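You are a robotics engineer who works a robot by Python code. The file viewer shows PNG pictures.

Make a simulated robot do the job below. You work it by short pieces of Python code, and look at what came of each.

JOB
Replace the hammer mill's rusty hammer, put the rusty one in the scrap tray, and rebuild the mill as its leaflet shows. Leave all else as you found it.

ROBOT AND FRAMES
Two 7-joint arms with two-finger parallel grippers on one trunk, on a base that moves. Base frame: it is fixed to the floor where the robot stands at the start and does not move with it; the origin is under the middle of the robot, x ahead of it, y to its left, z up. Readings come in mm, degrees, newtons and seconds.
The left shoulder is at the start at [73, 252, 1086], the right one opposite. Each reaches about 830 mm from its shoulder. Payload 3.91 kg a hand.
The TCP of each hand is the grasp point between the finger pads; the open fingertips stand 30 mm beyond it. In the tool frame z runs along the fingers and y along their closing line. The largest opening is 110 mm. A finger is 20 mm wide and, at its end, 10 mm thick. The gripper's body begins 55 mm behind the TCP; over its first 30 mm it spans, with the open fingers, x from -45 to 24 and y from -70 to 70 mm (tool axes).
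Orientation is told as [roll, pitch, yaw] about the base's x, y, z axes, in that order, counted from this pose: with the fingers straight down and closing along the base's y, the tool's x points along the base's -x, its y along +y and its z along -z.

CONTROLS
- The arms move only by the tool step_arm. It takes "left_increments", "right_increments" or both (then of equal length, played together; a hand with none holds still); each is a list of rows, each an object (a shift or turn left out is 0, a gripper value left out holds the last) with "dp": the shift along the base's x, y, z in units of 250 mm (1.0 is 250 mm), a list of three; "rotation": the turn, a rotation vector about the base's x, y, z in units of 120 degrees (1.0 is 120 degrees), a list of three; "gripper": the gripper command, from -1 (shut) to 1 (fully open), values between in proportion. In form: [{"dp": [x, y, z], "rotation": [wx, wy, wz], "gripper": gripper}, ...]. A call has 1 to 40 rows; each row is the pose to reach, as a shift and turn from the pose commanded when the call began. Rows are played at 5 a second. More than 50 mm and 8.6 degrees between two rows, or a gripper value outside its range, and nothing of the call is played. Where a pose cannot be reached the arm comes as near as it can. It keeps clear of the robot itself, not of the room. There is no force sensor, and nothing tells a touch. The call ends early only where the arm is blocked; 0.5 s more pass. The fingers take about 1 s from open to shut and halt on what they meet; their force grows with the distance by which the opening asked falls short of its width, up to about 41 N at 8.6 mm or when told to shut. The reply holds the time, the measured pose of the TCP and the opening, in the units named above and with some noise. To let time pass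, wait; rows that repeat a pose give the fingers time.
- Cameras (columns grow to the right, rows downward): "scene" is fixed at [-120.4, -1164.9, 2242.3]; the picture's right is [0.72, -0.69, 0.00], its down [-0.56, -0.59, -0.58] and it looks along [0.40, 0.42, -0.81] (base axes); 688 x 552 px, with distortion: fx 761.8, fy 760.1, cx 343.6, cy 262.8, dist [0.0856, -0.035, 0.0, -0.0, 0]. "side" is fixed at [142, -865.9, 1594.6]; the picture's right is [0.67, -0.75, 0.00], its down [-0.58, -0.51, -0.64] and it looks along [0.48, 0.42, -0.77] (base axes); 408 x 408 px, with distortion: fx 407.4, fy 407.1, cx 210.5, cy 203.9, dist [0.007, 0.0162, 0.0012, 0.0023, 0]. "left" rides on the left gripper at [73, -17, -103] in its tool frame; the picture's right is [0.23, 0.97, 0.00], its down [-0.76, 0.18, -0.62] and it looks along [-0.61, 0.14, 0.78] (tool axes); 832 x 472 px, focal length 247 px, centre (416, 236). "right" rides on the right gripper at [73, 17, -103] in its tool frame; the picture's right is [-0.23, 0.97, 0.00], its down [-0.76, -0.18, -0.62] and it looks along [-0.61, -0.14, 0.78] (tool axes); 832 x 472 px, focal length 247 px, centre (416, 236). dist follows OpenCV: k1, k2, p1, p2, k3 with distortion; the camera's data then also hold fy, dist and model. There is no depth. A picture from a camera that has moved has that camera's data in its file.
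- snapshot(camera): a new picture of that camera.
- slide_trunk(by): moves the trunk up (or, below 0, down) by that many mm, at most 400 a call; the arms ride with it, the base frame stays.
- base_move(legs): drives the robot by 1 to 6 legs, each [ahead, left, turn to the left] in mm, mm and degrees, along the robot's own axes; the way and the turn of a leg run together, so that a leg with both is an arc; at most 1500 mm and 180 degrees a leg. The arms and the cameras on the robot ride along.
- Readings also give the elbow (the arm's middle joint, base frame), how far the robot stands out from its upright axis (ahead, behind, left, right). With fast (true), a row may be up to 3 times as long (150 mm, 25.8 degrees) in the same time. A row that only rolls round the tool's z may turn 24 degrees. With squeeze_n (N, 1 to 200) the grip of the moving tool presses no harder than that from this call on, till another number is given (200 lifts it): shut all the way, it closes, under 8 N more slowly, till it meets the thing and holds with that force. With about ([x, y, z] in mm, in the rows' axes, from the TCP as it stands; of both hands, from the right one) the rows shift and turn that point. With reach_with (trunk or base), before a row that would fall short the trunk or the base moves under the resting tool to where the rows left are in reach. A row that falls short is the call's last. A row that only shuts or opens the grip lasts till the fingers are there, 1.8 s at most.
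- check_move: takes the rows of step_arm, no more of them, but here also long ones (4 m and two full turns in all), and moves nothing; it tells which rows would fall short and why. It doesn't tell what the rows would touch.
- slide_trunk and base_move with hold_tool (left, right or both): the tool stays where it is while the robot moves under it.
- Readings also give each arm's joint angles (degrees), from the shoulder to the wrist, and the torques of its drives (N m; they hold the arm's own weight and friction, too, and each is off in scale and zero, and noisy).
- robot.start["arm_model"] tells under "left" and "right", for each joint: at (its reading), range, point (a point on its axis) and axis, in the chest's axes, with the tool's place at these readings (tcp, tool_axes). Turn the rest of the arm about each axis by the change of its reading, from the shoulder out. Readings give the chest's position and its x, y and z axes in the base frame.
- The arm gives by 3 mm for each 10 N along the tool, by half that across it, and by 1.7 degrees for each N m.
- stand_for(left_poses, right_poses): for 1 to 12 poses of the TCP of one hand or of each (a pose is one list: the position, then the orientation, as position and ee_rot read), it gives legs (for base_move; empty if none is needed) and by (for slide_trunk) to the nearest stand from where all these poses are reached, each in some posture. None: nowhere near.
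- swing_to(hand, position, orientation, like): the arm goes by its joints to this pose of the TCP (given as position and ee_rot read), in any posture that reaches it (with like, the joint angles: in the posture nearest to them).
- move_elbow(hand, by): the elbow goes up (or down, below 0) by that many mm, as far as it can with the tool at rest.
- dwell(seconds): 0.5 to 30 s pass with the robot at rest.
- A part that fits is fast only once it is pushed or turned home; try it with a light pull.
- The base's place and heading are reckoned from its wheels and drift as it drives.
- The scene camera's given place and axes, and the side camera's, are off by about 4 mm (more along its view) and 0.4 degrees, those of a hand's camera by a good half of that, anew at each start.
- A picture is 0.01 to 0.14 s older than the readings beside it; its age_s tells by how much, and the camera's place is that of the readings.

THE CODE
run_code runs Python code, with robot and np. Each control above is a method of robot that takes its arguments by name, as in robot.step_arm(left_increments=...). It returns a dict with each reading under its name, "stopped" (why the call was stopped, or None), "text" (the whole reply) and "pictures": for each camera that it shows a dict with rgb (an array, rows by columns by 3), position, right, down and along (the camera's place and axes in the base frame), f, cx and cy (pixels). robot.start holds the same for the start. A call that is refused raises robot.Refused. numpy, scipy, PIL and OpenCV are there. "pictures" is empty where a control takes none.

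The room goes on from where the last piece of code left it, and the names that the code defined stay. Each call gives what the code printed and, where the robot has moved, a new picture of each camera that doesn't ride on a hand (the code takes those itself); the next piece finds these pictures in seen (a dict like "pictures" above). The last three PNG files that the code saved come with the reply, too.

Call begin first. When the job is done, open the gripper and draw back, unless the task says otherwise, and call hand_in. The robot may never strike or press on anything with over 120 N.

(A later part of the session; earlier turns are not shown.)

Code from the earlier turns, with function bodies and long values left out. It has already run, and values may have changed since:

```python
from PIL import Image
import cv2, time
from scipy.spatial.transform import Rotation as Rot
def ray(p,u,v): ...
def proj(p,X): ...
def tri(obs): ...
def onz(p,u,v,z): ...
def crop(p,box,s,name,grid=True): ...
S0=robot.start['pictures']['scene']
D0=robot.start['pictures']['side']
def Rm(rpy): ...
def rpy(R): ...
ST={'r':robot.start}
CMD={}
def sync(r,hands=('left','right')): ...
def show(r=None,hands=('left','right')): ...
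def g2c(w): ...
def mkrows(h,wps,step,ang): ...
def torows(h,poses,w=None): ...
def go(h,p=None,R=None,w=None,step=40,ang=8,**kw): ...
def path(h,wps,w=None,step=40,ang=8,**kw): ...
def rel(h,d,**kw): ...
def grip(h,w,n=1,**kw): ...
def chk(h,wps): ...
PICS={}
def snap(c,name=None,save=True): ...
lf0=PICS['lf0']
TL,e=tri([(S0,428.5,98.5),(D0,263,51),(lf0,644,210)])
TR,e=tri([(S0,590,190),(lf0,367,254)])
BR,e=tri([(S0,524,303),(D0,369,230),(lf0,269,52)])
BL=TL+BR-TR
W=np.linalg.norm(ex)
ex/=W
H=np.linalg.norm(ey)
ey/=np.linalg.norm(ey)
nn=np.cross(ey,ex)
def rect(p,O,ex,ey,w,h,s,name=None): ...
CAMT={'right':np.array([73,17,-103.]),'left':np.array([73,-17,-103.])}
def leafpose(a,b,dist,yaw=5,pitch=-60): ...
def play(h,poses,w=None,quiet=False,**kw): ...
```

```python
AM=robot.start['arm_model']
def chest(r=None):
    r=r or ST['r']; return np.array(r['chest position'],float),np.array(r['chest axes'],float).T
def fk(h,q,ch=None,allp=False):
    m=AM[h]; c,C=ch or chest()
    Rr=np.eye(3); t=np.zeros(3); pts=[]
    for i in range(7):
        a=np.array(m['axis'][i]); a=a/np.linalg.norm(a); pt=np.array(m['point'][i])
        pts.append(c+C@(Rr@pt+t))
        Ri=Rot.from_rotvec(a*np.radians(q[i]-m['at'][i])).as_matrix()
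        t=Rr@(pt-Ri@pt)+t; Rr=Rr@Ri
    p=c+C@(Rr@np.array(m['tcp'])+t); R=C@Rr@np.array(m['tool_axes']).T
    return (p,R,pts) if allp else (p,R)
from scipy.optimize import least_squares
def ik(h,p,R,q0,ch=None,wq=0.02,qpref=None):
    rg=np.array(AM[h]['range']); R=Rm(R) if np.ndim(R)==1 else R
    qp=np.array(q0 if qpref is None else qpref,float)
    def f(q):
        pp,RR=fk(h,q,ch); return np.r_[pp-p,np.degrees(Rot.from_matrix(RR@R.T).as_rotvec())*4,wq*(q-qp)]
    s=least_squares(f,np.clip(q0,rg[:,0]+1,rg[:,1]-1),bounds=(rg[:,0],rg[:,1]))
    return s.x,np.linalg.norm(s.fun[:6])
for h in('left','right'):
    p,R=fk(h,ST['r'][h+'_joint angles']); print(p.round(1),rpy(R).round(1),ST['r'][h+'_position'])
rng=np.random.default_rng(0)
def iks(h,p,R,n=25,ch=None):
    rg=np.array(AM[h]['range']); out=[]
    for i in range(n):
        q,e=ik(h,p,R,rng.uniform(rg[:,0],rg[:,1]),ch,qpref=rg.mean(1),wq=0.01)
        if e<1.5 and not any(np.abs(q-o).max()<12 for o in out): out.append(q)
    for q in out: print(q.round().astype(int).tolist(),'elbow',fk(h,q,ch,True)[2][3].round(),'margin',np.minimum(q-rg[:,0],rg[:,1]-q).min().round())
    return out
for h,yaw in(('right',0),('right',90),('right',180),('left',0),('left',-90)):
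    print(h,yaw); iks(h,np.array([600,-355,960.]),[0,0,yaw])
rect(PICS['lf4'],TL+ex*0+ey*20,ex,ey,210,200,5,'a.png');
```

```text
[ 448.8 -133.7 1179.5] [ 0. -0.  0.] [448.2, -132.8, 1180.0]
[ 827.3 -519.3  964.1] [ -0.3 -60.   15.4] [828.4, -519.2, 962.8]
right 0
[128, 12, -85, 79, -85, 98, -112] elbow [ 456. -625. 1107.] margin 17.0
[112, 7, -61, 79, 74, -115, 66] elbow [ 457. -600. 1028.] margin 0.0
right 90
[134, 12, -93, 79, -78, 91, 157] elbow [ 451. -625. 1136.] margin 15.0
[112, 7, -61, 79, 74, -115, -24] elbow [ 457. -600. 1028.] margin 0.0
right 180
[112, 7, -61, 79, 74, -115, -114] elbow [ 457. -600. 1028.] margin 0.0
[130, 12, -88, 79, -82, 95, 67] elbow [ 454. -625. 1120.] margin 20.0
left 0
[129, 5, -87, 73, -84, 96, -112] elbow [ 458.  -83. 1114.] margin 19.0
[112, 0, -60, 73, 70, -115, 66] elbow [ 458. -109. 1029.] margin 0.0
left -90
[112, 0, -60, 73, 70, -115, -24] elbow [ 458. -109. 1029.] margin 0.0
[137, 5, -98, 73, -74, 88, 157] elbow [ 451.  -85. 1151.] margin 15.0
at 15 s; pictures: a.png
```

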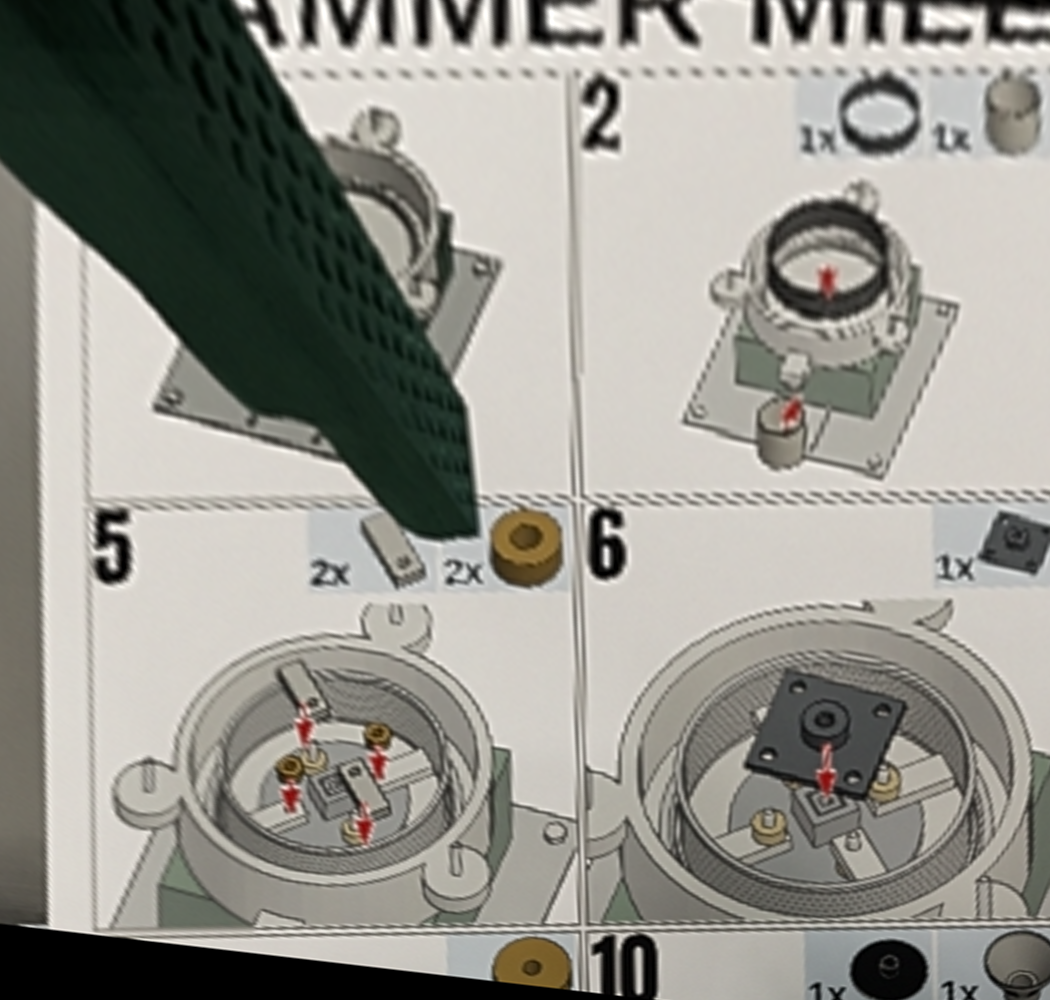

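```python
tcp,R=leafpose(200,240,215,8,-50)
go('right',tcp,R)
p=snap('right','lf7',False)
rect(p,TL+ex*0+ey*185,ex,ey,210,115,6,'a.png');
tcp,R=leafpose(320,220,205,5,-50)
go('right',tcp,R)
p=snap('right','lf8',False)
rect(p,TL+ex*210+ey*110,ex,ey,210,190,5,'b.png');
go('right',[600,-680,1050],[0,-30,0])
snap('right','c0');
```

```text
tcp [ 764. -555.  923.] tip clearance 66.0
right [762.9, -555.5, 923.6] [0.3, -50.0, 8.1] w 110.1 err [-1.1 -1.   0.2] [0.2 0.  0.3] q [-54, 139, 78, 90, -128, 47, -120]
tcp [ 793. -670.  935.] tip clearance 59.0
right [790.0, -672.2, 935.6] [0.1, -49.8, 5.3] w 110.1 err [-3.  -2.3  0.5] [0.  0.2 0.4] q [-51, 132, 74, 79, -114, 39, -138]
right [597.9, -681.9, 1048.2] [0.4, -30.0, 0.1] w 110.1 err [-2.1 -1.9 -1.8] [0.3 0.  0.3] q [-28, 115, 78, 110, -94, 78, -135]
at 19 s; pictures: scene, side, a.png, b.png, c0.png
```

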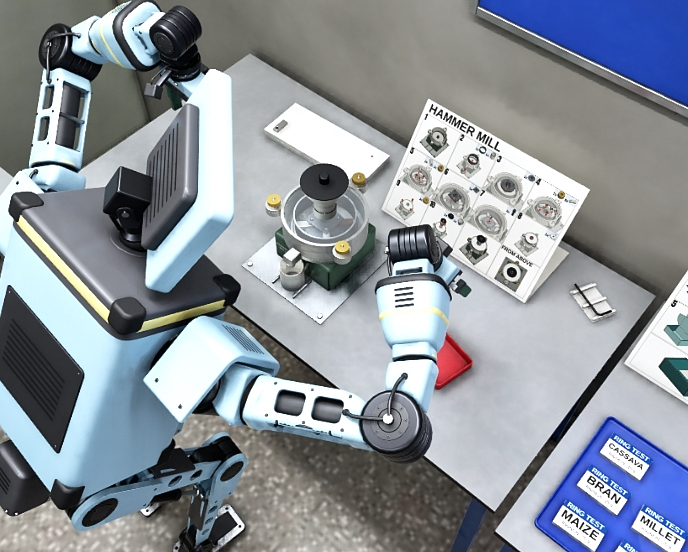

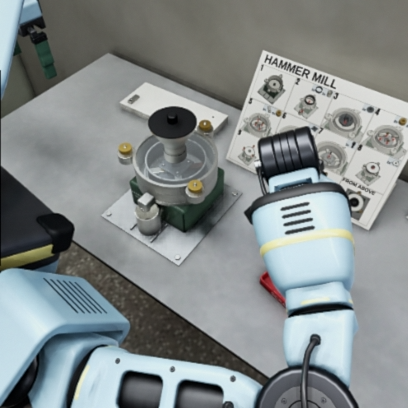

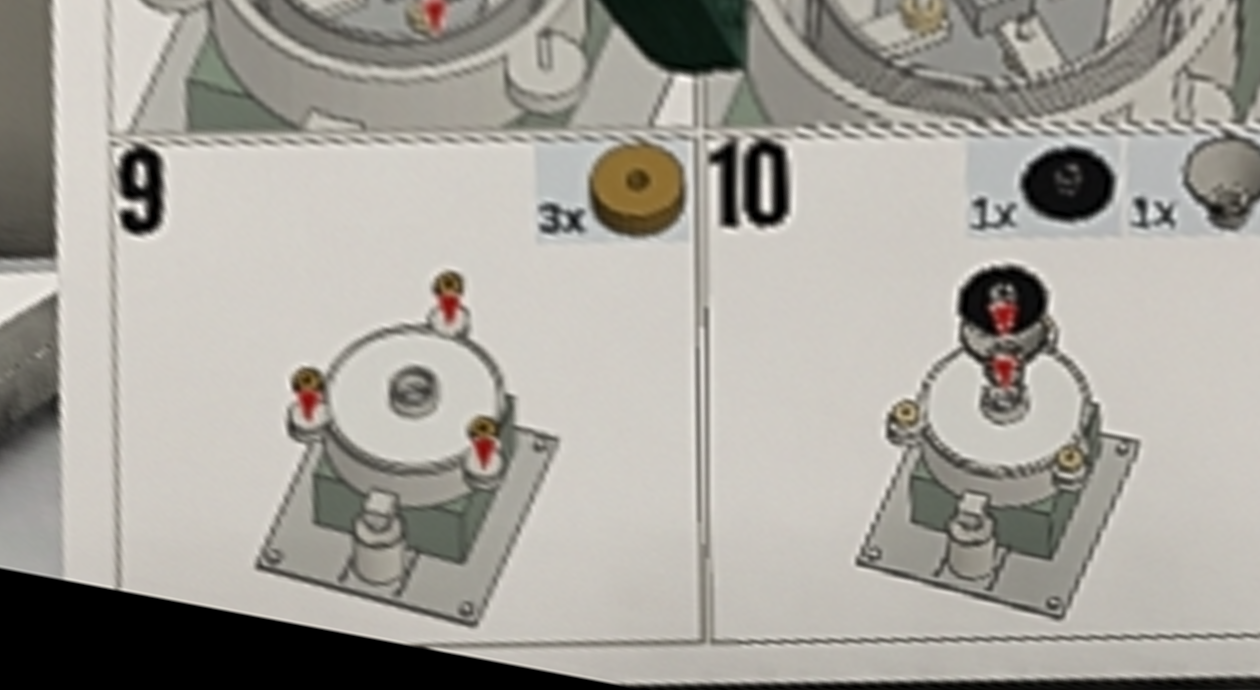

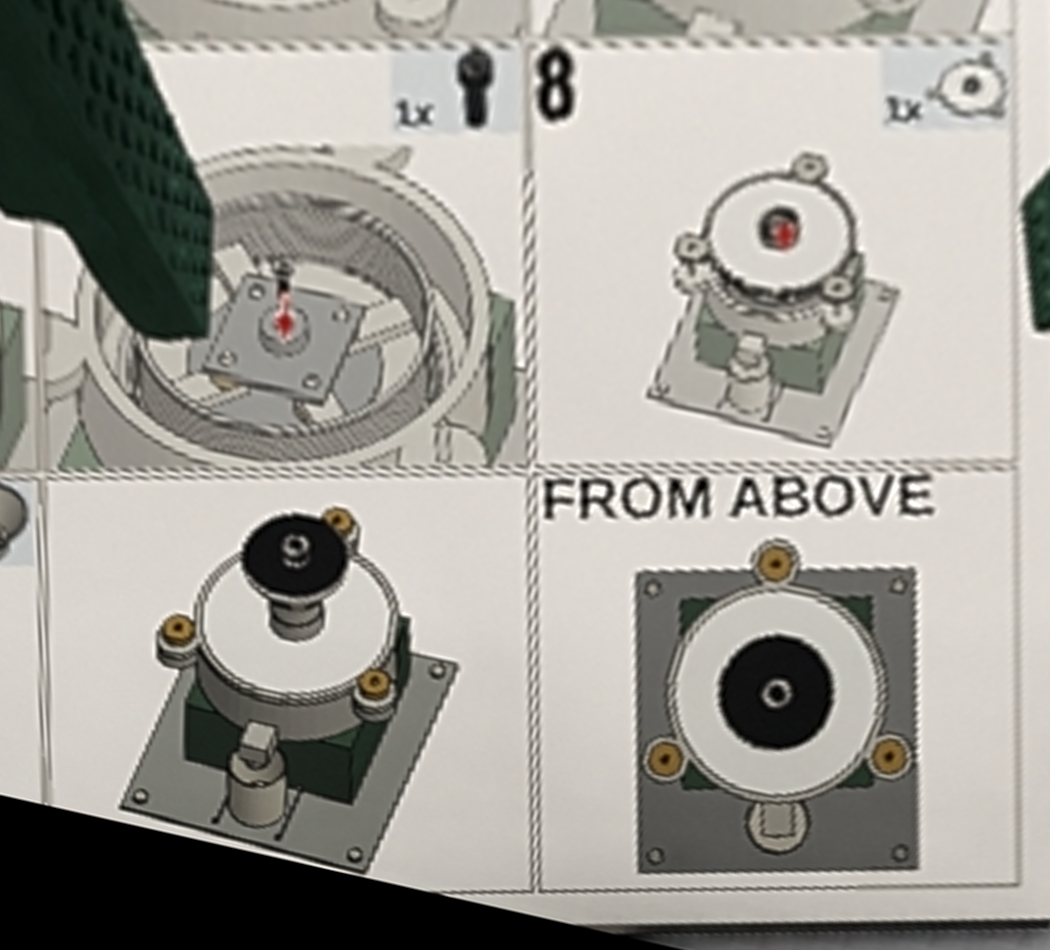

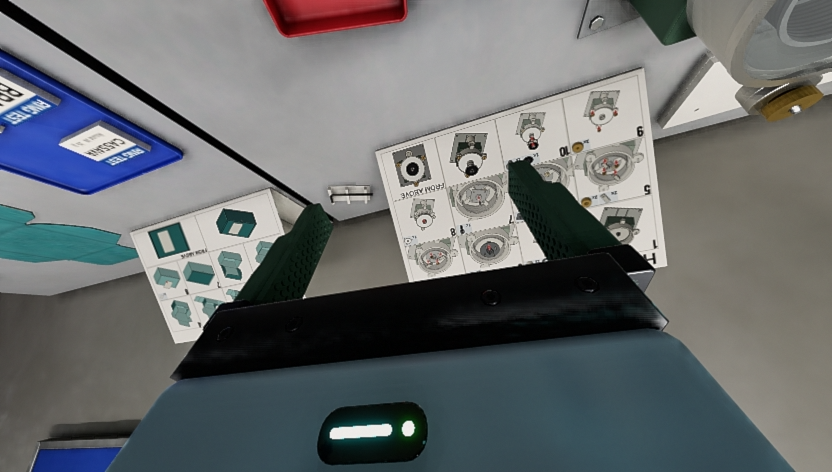

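```python
go('right',[450,-720,1120],[0,0,0])
r=robot.slide_trunk(by=100); print(r['text']); sync(r)
for h,p,yaw in(('right',[600,-355,960.],0),('right',[600,-355,1150.],0),('right',[450,-720,1150],0),('left',[600,-355,960.],0),('left',[795,55,820.],0)):
    print(h,p,yaw); iks(h,np.array(p),[0,0,yaw],n=12)
```

```text
right [449.0, -720.6, 1119.7] [0.5, -0.1, 0.2] w 110.1 err [-1.  -0.6 -0.3] [ 0.5 -0.1  0.2] q [-12, 110, 76, 109, -64, 113, -138]
clock: 22.5
left_position: [448.9, -134.4, 1276.6]
left_ee_rot: [0.1, 0.2, 0.0]
left_width: 110.0
left_joint angles: [142.7, 41.0, -78.2, 101.3, 121.7, -114.9, 70.0]
left_joint torques: [12.08, -1.36, 4.59, -2.22, 0.15, -0.05, -0.24]
left_elbow: [334.3, 113.0, 1324.5]
right_position: [450.5, -721.9, 1218.3]
right_ee_rot: [0.5, 0.2, -0.2]
right_width: 110.1
right_joint angles: [2.3, 119.9, 40.9, 105.0, -57.3, 98.6, -146.8]
right_joint torques: [10.21, 10.06, 6.74, -2.83, 0.22, 0.04, -0.12]
right_elbow: [184.5, -865.1, 1348.0]
trunk travel left (down, up): [-440.0, 75.0]
robot x, y, heading: [51.9, -333.4, -0.0]
stands out: [452.0, 280.0, 520.0, 610.0]
chest position: [83.8, -334.3, 1189.9]
chest axes: [[0.9269, -0.0014, -0.3753], [0.0016, 1.0, 0.0001], [0.3753, -0.0007, 0.9269]]
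right [600, -355, 960.0] 0
[111, 10, -94, 73, -90, 85, -117] elbow [ 435. -615. 1174.] margin 30.0
right [600, -355, 1150.0] 0
[115, 4, -64, 65, 82, -115, 60] elbow [ 435. -583. 1214.] margin 0.0
[126, 7, -83, 65, -81, 103, -120] elbow [ 425. -598. 1265.] margin 12.0
right [450, -720, 1150] 0
[116, 71, -66, 113, 103, -115, 45] elbow [ 233. -893. 1204.] margin 0.0
[116, 71, -66, 113, -77, 115, -135] elbow [ 233. -893. 1204.] margin 0.0
[170, -23, 130, 113, 42, 67, 120] elbow [ 287. -478. 1439.] margin 0.0
left [600, -355, 960.0] 0
[83, -8, -44, 67, 38, -115, 49] elbow [ 398. -148. 1041.] margin 0.0
[112, 3, -96, 67, -88, 85, -117] elbow [ 437.  -95. 1178.] margin 26.0
left [795, 55, 820.0] 0
at 22 s; pictures: scene, side
```

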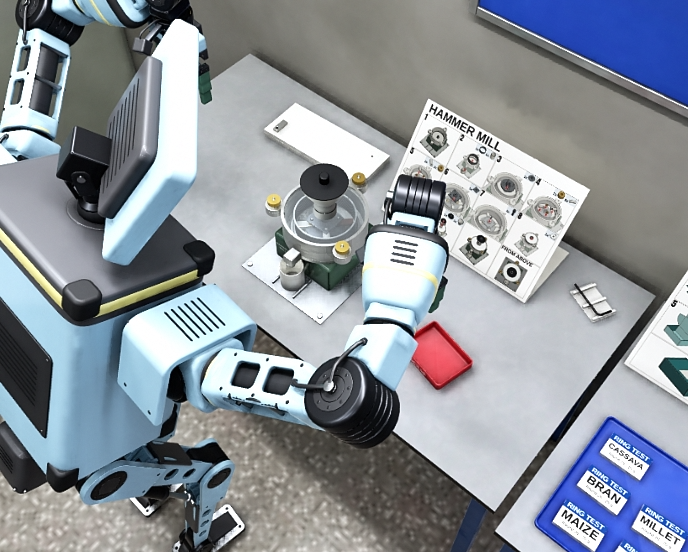

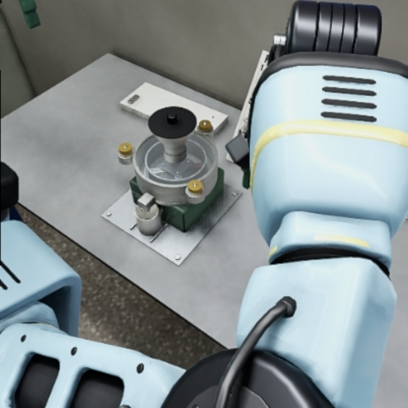

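```python
def swing(h,p,R,like):
    R=Rm(R) if np.ndim(R)==1 else R
    q,e=ik(h,np.array(p,float),R,np.array(like,float)); print('ik',q.round(),round(e,2))
    r=robot.swing_to(hand=h,position=[float(x) for x in p],orientation=[float(x) for x in rpy(R)],like=[float(x) for x in q]); sync(r,(h,))
    print(r['stopped'],r[h+'_position'],r[h+'_ee_rot'],r[h+'_joint angles'],r[h+'_elbow'])
    return r
swing('right',[520,-680,1160],[0,0,0],[125,40,-95,90,100,-100,60])
swing('left',[520,0,1160],[0,0,0],[125,40,-95,90,100,-100,60])
```

```text
ik [ 133.   59.  -89.   99.  104. -107.   43.] 0.0
None [520.1, -682.1, 1159.8] [0.0, 0.0, -0.2] [128.4, 58.6, -82.8, 99.1, 102.5, -109.4, 43.3] [290.8, -857.0, 1245.8]
ik [ 133.   58.  -89.  100.  105. -107.   44.] 0.0
None [519.2, -1.0, 1159.7] [-0.2, 0.0, -0.1] [131.2, 58.0, -84.8, 99.9, 104.2, -108.5, 44.7] [293.4, 182.8, 1242.5]
at 31 s; pictures: scene, side
```

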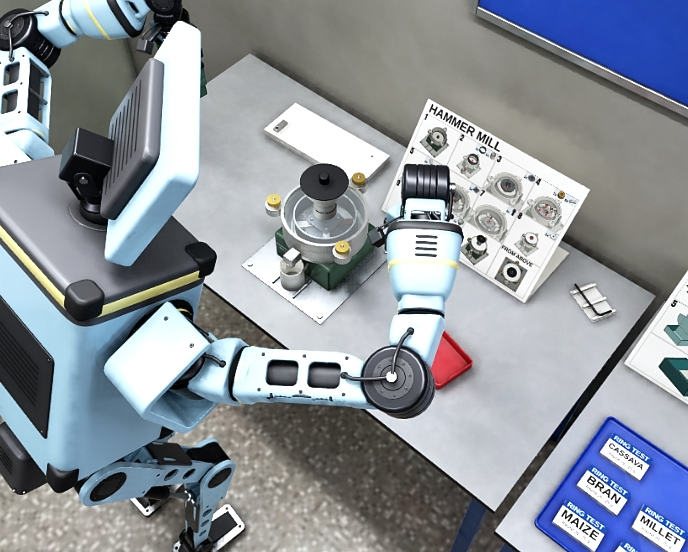

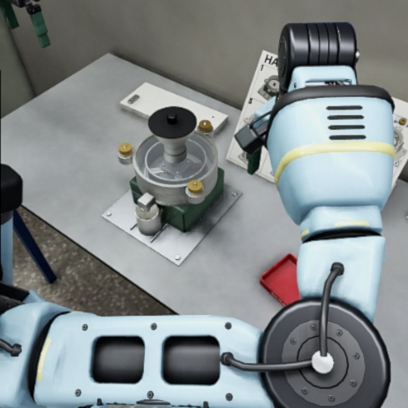

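```python
def Rt(yaw,tilt=0,roll=0): return Rm([roll,-tilt,yaw])
go('right',[560,-560,1060],Rt(80,25))
snap('right','m0')
go('left',[560,-150,1060],Rt(-70,25))
snap('left','m1')
go('left',[520,-20,1100],Rt(-30,10))
path('right',[([540,-540,1150],Rt(60,10)),([560,-400,1160],Rt(40,0))])
snap('right','m2');
```

```text
right [562.2, -558.2, 1061.6] [-0.4, -24.9, 80.6] w 110.1 err [2.2 1.8 1.6] [-0.2 -0.3  0.4] q [110, 54, -78, 102, 104, -79, -33]
left [560.1, -150.6, 1060.3] [0.3, -25.2, -70.0] w 110.0 err [ 0.1 -0.6  0.3] [-0.1 -0.3  0.1] q [112, 51, -80, 106, 99, -75, -15]
left [520.0, -19.3, 1100.4] [-0.1, -10.0, -29.6] w 110.0 err [0.  0.7 0.4] [-0.1  0.   0.4] q [123, 64, -83, 112, 97, -94, 19]
right [559.9, -399.7, 1159.8] [-0.2, 0.2, 40.4] w 110.1 err [-0.1  0.3 -0.2] [-0.3  0.   0.4] q [130, 18, -86, 82, 106, -102, 26]
at 39 s; pictures: scene, side, m0.png, m1.png, m2.png
```

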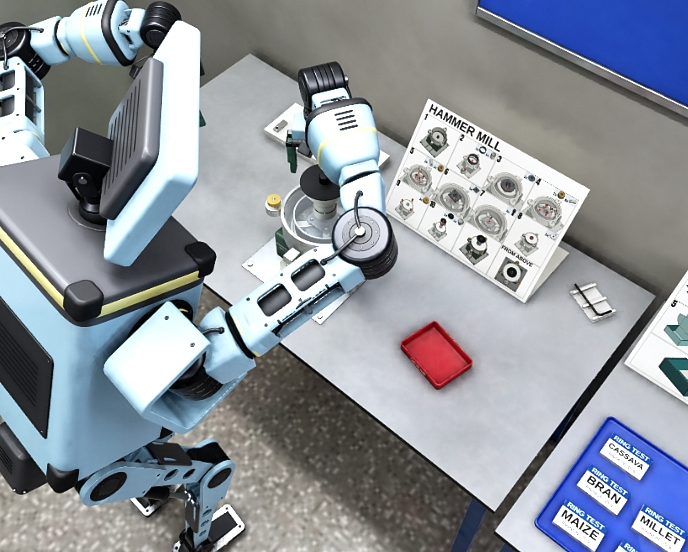

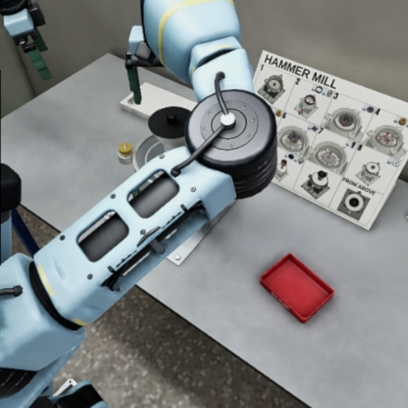

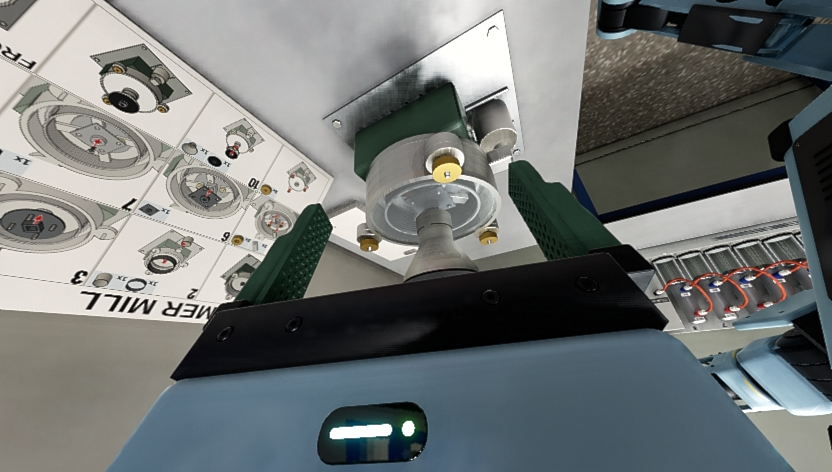

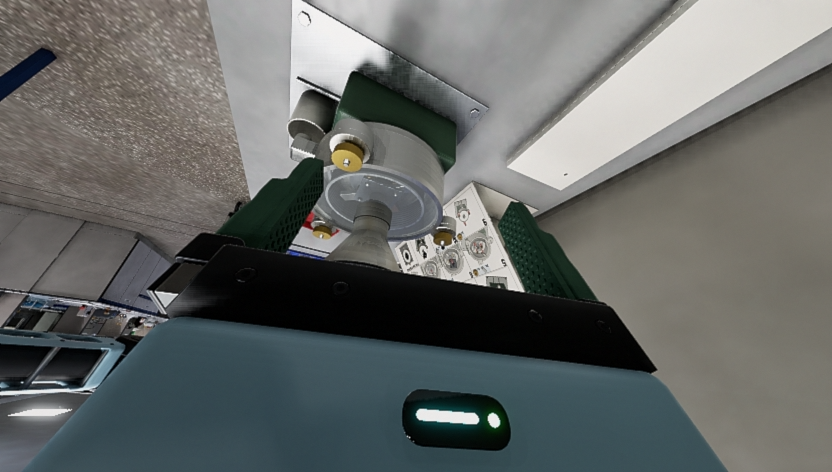

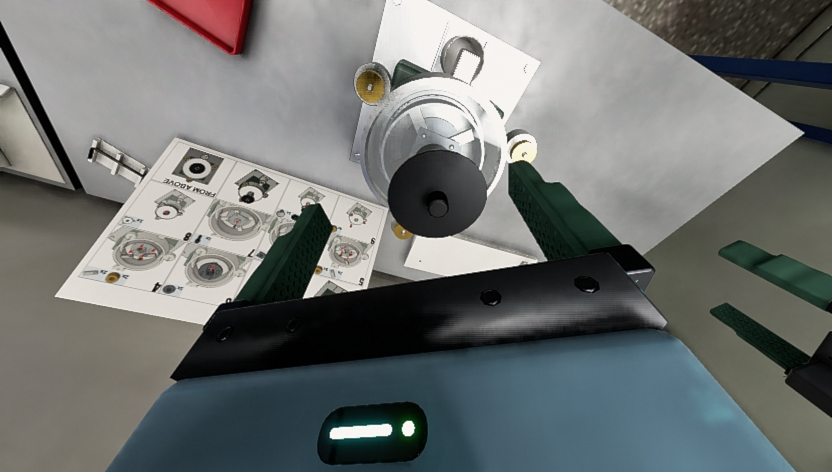

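```python
from PIL import ImageDraw
m0,m1,m2=PICS['m0'],PICS['m1'],PICS['m2']
print('nutR',tri([(m0,447,174),(m1,322,236),(m2,370,87)]))
print('nutL',tri([(m0,489,240),(m1,346,162),(m2,524,153)]))
print('nutB',tri([(m0,368,248),(m1,443,243)]))
def view(p,T,half,name=None,size=(800,800),up=(0,0,1),marks=None,tick=True,gain=1.0):
    T=np.array(T,float); o=np.array(p['position']); a=T-o; d=np.linalg.norm(a); a/=d
    r=np.cross(a,up); r/=np.linalg.norm(r); dn=np.cross(a,r)
    f=size[0]/2/half*d
    V=dict(position=o,right=r,down=dn,along=a,f=f,cx=size[0]/2,cy=size[1]/2)
    X,Y=np.meshgrid(np.arange(size[0]),np.arange(size[1]))
    P=o+d*(a+((X.ravel()-V['cx'])/f)[:,None]*r+((Y.ravel()-V['cy'])/f)[:,None]*dn)
    uv=proj(p,P).astype(np.float32)
    im=cv2.remap(p['rgb'],uv[:,0].reshape(X.shape),uv[:,1].reshape(X.shape),cv2.INTER_CUBIC)
    if gain!=1: im=(255*(im/255.)**(1/gain)).astype(np.uint8)
    V['rgb']=im; V['src']=p
    I=Image.fromarray(im.copy()); D=ImageDraw.Draw(I)
    if tick:
        for x in range(0,size[0],50): D.line([(x,0),(x,6)],fill=(255,0,0)); D.text((x+2,6),str(x),fill=(255,0,0))
        for y in range(50,size[1],50): D.line([(0,y),(6,y)],fill=(255,0,0)); D.text((8,y-5),str(y),fill=(255,0,0))
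    for m in (marks or []):
        m=np.atleast_2d(m); uv=proj(V,m)
        if len(m)==1:
            u,v=uv[0]; D.line([(u-6,v),(u+6,v)],fill=(0,255,0)); D.line([(u,v-6),(u,v+6)],fill=(0,255,0))
        else:
            for u,v in uv: D.ellipse([u-.8,v-.8,u+.8,v+.8],fill=(255,0,255))
    V['img']=I
    if name: I.save(name)
    return V
def circ(c,r,n=48,R=None):
    t=np.linspace(0,2*np.pi,n,endpoint=False); P=np.stack([r*np.cos(t),r*np.sin(t),0*t],1)
    if R is not None: P=P@R.T
    return np.array(c,float)+P
def side(vs,name):
    W=sum(v['img'].width for v in vs); H=max(v['img'].height for v in vs); I=Image.new('RGB',(W,H)); x=0
    for v in vs: I.paste(v['img'],(x,0)); x+=v['img'].width
    I.save(name)
V0=view(m0,[600,-365,940],150,'a.png'); V1=view(m1,[600,-365,940],150,'b.png'); V2=view(m2,[600,-365,940],150,'c.png',up=(1,0,0))
```

```text
nutR (array([ 554. , -460. ,  952.2]), [[0.1, -1.0], [-0.7, 0.3], [0.4, 1.7]])
nutL (array([ 532.8, -260.2,  950.7]), [[0.3, -0.2], [-0.6, -0.2], [-0.5, 0.9]])
nutB (array([ 719.9, -343.1,  951.6]), [[-0.0, 0.1], [-0.0, -0.1]])
at 39 s; pictures: a.png, b.png, c.png
```

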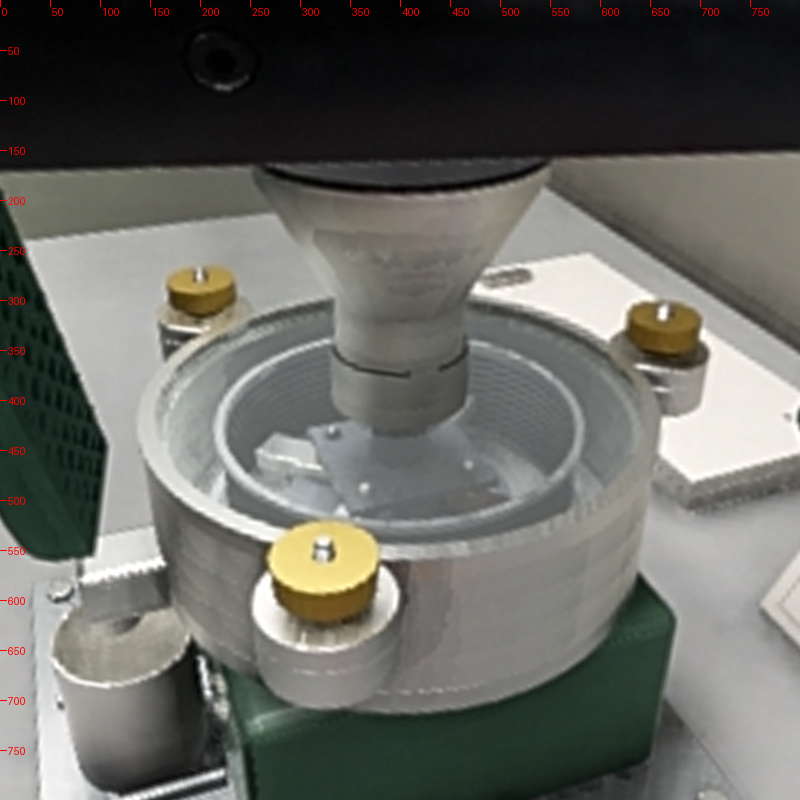

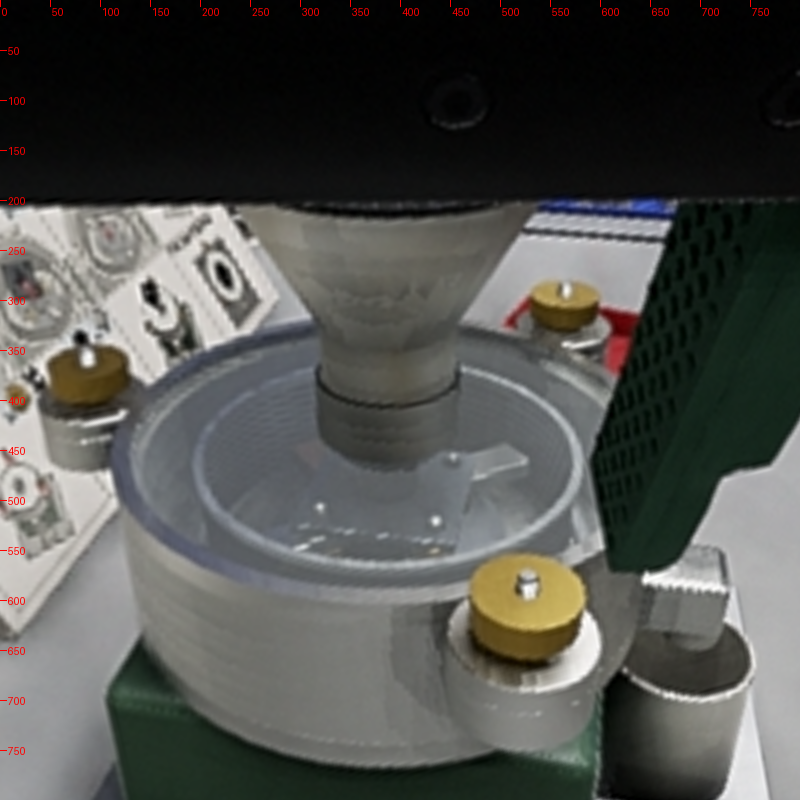

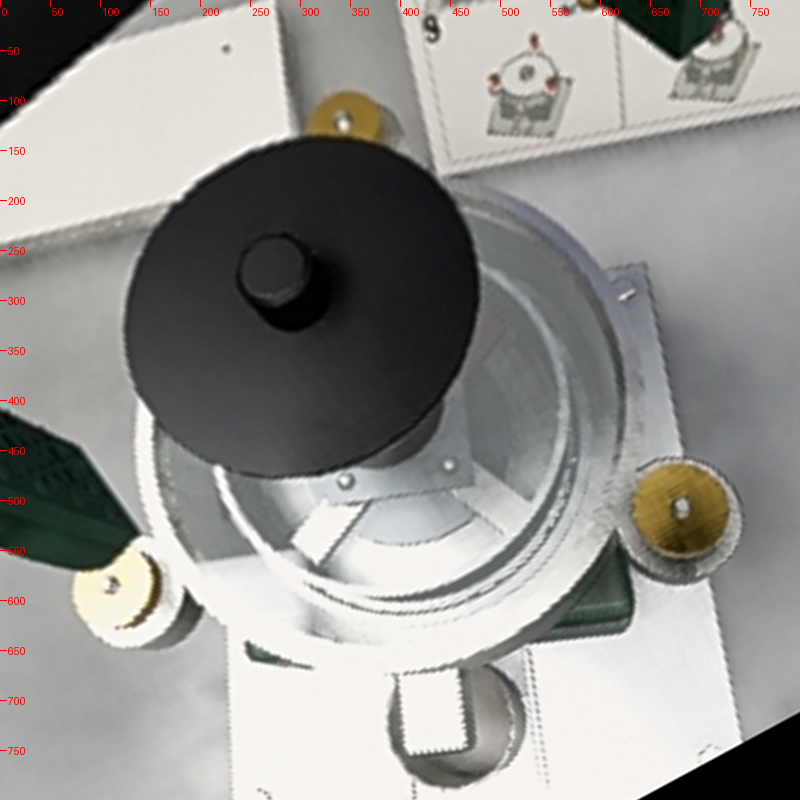

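```python
def Rz(a): return Rot.from_euler('z',a,degrees=True).as_matrix()
path('right',[([540,-560,1160],Rt(30,10)),([640,-660,1080],Rt(10,40))])
poses=[]
for i,(p,yaw,tilt,roll) in enumerate([((760,-640,1010),10,50,0),((770,-640,1010),10,50,-45),((770,-650,1000),10,50,-90),((770,-640,990),10,50,-135),((770,-640,980),10,50,-175),((760,-660,980),30,55,-90),((740,-680,990),25,45,0),((760,-640,1010),10,50,50),((760,-620,1000),-5,45,80),((730,-640,930),10,30,10)]):
    R=Rt(yaw,tilt)@Rz(roll); p=np.array(p,float)
    cl=min((p+R@np.array(v)-TL)@nn for v in([10,65,30],[-10,65,30],[10,-65,30],[-10,-65,30],[100,17,-90],[-45,70,-55],[-45,-70,-55]))
    q,e=ik('right',p,R,ST['r']['right_joint angles']); print(i,round(cl),q.round(),round(e,1))
    poses.append((p,R))
chk('right',poses[:10]);
```

```text
right [640.7, -658.8, 1081.1] [-0.2, -40.0, 10.5] w 110.1 err [0.7 1.2 1.1] [-0.2 -0.   0.4] q [117, 63, -87, 106, 71, -64, 38]
0 119 [107.  48. -88.  83.  59. -43.  37.] 0.0
1 105 [112.  46. -96.  80.  62. -39.  -7.] 0.0
2 101 [ 117.   46. -105.   79.   65.  -34.  -50.] 0.0
3 100 [ 124.   43. -120.   79.   65.  -27.  -86.] 0.0
4 96 [ 136.   33. -147.   79.   61.  -13. -103.] 0.1
5 107 [  95.   50.  -75.   73.   91.  -33. -105.] 0.1
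6 115 [103.  53. -83.  77.  85. -43.  -2.] 0.0
7 118 [101.  48. -79.  83.  57. -47.  84.] 0.0
8 101 [ 98.  40. -73.  82.  44. -64. 131.] 0.0
9 107 [104.  43. -90.  76.  72. -55.  37.] 0.0
every row is in reach
at 42 s; pictures: scene, side
```

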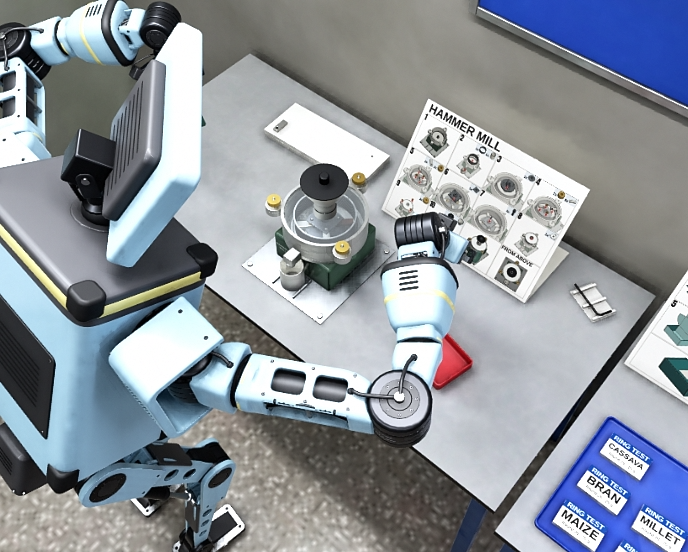

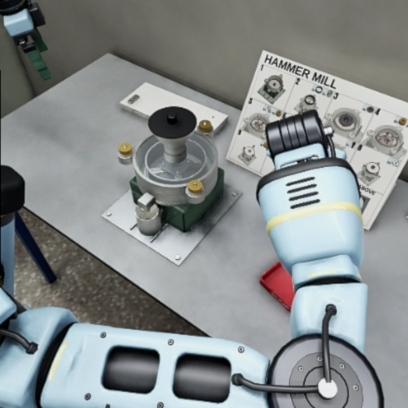

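```python
def still(t=0.5):
    r=robot.dwell(seconds=t); ST['r']=r; return r
for i,(p,R) in enumerate(poses):
    go('right',p+np.array([25,0,-15]),R)
    still()
    snap('right',f'cal{i}',False)
go('right',[620,-660,1060],Rt(10,25))
ims=[cv2.resize(rect(PICS[f'cal{i}'],TL,ex,ey,420,297,1.5),(420,297)) for i in range(10)]
Image.fromarray(np.vstack([np.hstack(ims[0:3]),np.hstack(ims[3:6]),np.hstack(ims[6:9])])).save('a.png')
for i in range(10):
    p=PICS[f'cal{i}']; print((p['R'].T@(p['position']-p['tcp'])).round(2),(p['R'].T@p['along']).round(4),(p['R'].T@p['right']).round(4))
```

```text
right [783.7, -639.4, 996.6] [-0.4, -50.0, 10.5] w 110.1 err [-1.3  0.6  1.6] [-0.3 -0.   0.2] q [106, 44, -90, 75, 61, -40, 33]
right [795.9, -637.9, 993.8] [-40.3, -32.3, 67.4] w 110.1 err [ 0.9  2.1 -1.2] [-0.5  0.1  0. ] q [111, 42, -98, 71, 66, -36, -11]
right [793.6, -647.4, 984.5] [-49.8, 0.4, 100.4] w 110.1 err [-1.4  2.6 -0.5] [-0.4  0.1  0.4] q [115, 41, -107, 70, 70, -31, -55]
right [793.8, -636.3, 975.8] [-40.0, 33.0, 133.0] w 110.1 err [-1.2  3.7  0.8] [-0.2 -0.1  0.2] q [119, 39, -116, 70, 70, -26, -94]
right [794.5, -637.0, 964.8] [-5.8, 49.6, -177.3] w 110.1 err [-0.5  3.  -0.2] [-0.1  0.1  0.4] q [120, 37, -122, 69, 71, -23, -131]
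right [784.7, -658.4, 964.2] [-55.1, -0.1, 120.2] w 110.1 err [-0.3  1.6 -0.8] [ 0.1 -0.   0.2] q [107, 45, -99, 64, 116, -24, -119]
right [765.1, -678.6, 976.2] [-0.5, -45.0, 25.4] w 110.1 err [0.1 1.4 1.2] [-0.3 -0.2  0. ] q [124, 44, -124, 69, 119, -25, -14]
right [784.5, -638.4, 994.6] [42.3, -29.7, -51.3] w 110.1 err [-0.5  1.6 -0.4] [-0.2 -0.1  0.3] q [124, 40, -120, 74, 70, -26, 95]
right [783.4, -616.8, 984.7] [44.2, -7.0, -87.9] w 110.1 err [-1.6  3.2 -0.3] [ 0.   0.4 -0.1] q [119, 35, -112, 73, 60, -45, 142]
right [755.2, -637.6, 916.3] [5.6, -29.8, -1.2] w 110.1 err [0.2 2.4 1.3] [-0.1 -0.3  0.2] q [117, 36, -117, 66, 91, -40, 35]
right [620.7, -659.2, 1060.7] [-0.2, -25.1, 10.5] w 110.1 err [0.7 0.8 0.7] [-0.2 -0.1  0.4] q [142, 56, -119, 102, 90, -62, 35]
[  73.67   15.58 -102.68] [-0.6079 -0.1397  0.7816] [-0.2266  0.974  -0.0021]
[  71.91   16.52 -103.4 ] [-0.6055 -0.1441  0.7827] [-0.2278  0.9738  0.0031]
[  75.11   14.89 -103.05] [-0.6077 -0.1409  0.7816] [-2.262e-01  9.741e-01 -4.000e-04]
[  74.55   18.33 -102.15] [-0.6056 -0.1411  0.7832] [-2.274e-01  9.738e-01 -3.000e-04]
[  73.34   19.02 -101.63] [-0.6071 -0.1403  0.7821] [-2.259e-01  9.741e-01 -5.000e-04]
[  72.97   16.44 -103.08] [-0.6054 -0.1404  0.7835] [-2.259e-01  9.741e-01 -1.000e-04]
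[  74.41   17.35 -102.4 ] [-0.6067 -0.1418  0.7822] [-0.2265  0.974   0.001 ]
[  72.89   16.21 -102.29] [-0.608  -0.1417  0.7812] [-2.260e-01  9.741e-01  6.000e-04]
[  72.67   16.64 -100.32] [-0.6093 -0.1427  0.7801] [-2.275e-01  9.738e-01  5.000e-04]
[  72.71   16.22 -102.89] [-0.6074 -0.1395  0.782 ] [-0.226   0.9741 -0.0019]
at 68 s; pictures: scene, side, a.png
```

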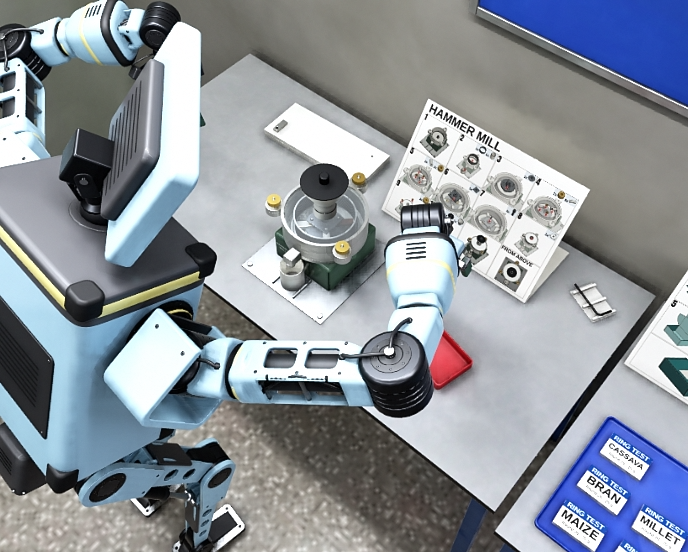

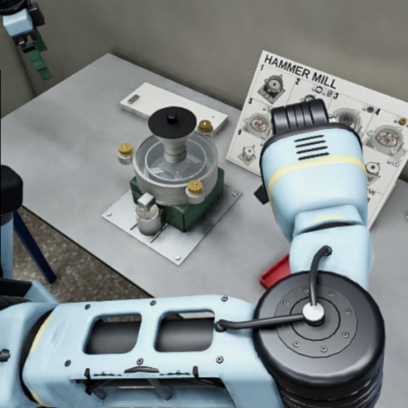

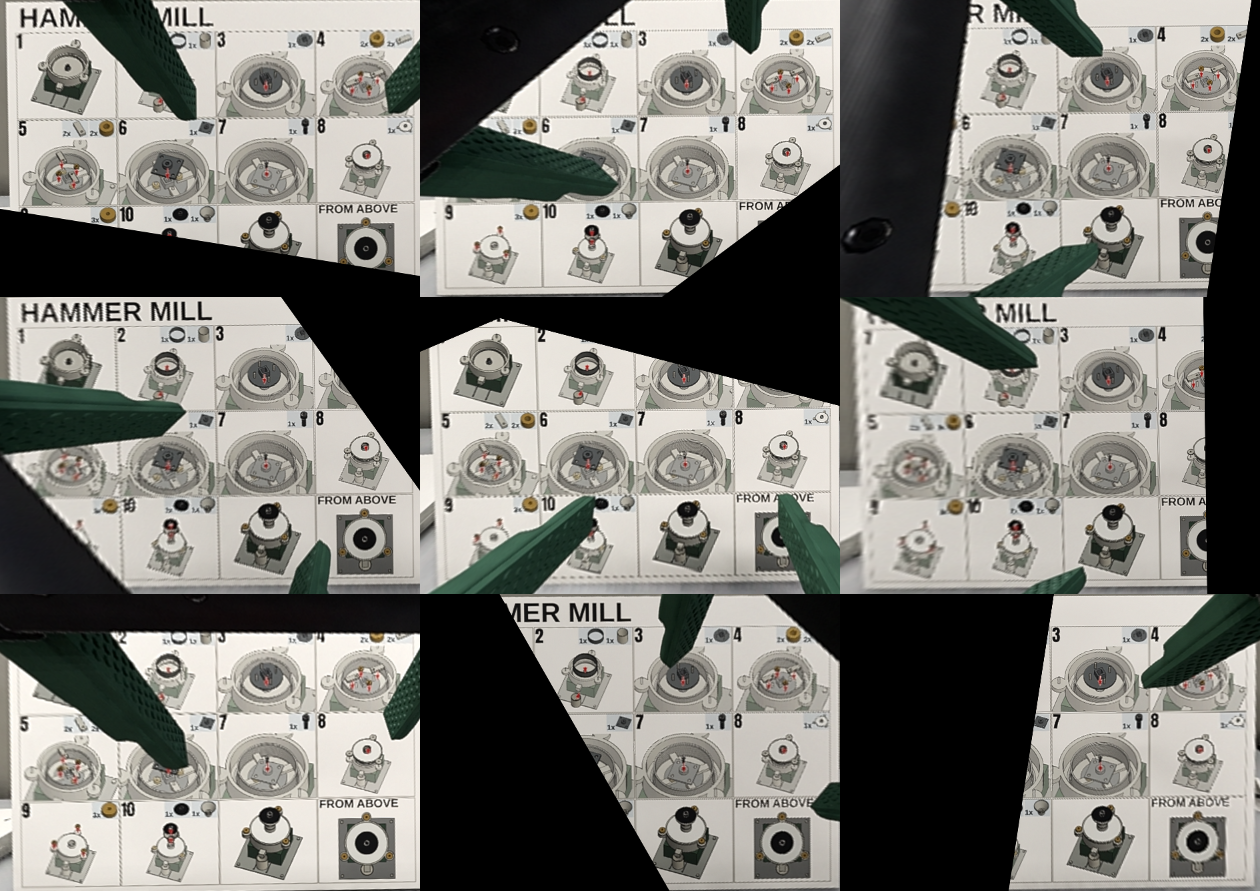

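```python
for i in range(10):
    r=still(0.5); p=snap('right',save=False)
    print(r['clock'],r['right_position'],r['right_ee_rot'],r['chest position'],p['position'],p['along'])
```

```text
68.3 [621.0, -659.1, 1060.7] [0.0, -25.0, 10.5] [85.6, -334.7, 1184.5] [ 510.1 -661.7 1123.2] [ 0.8918  0.0188 -0.4521]
68.8 [620.9, -659.0, 1060.8] [0.0, -25.0, 10.5] [85.7, -334.7, 1184.5] [ 509.9 -661.6 1123.3] [ 0.8918  0.0189 -0.4519]
69.3 [620.9, -659.1, 1060.9] [0.0, -25.0, 10.5] [85.7, -334.7, 1184.5] [ 509.9 -661.6 1123.3] [ 0.8919  0.0188 -0.4518]
69.8 [620.9, -659.1, 1060.8] [0.0, -25.0, 10.5] [85.7, -334.7, 1184.5] [ 509.9 -661.6 1123.3] [ 0.8919  0.0188 -0.4519]
70.3 [620.9, -659.1, 1060.8] [0.0, -25.0, 10.5] [85.7, -334.7, 1184.5] [ 509.9 -661.6 1123.3] [ 0.8918  0.0188 -0.4519]
70.8 [620.9, -659.0, 1060.8] [0.0, -25.0, 10.5] [85.7, -334.7, 1184.5] [ 509.9 -661.6 1123.3] [ 0.8919  0.0188 -0.4519]
71.3 [620.9, -659.0, 1060.8] [0.0, -25.0, 10.5] [85.7, -334.7, 1184.5] [ 509.9 -661.6 1123.3] [ 0.8919  0.0188 -0.4519]
71.8 [620.9, -659.0, 1060.8] [0.0, -25.0, 10.5] [85.7, -334.7, 1184.5] [ 509.9 -661.6 1123.3] [ 0.8919  0.0188 -0.4519]
72.3 [620.9, -659.0, 1060.8] [0.0, -25.0, 10.5] [85.7, -334.7, 1184.5] [ 509.9 -661.6 1123.3] [ 0.8919  0.0188 -0.4519]
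72.9 [620.9, -659.0, 1060.8] [0.0, -25.0, 10.5] [85.7, -334.7, 1184.5] [ 509.9 -661.6 1123.3] [ 0.8919  0.0188 -0.4519]
at 73 s; pictures: scene, side
```

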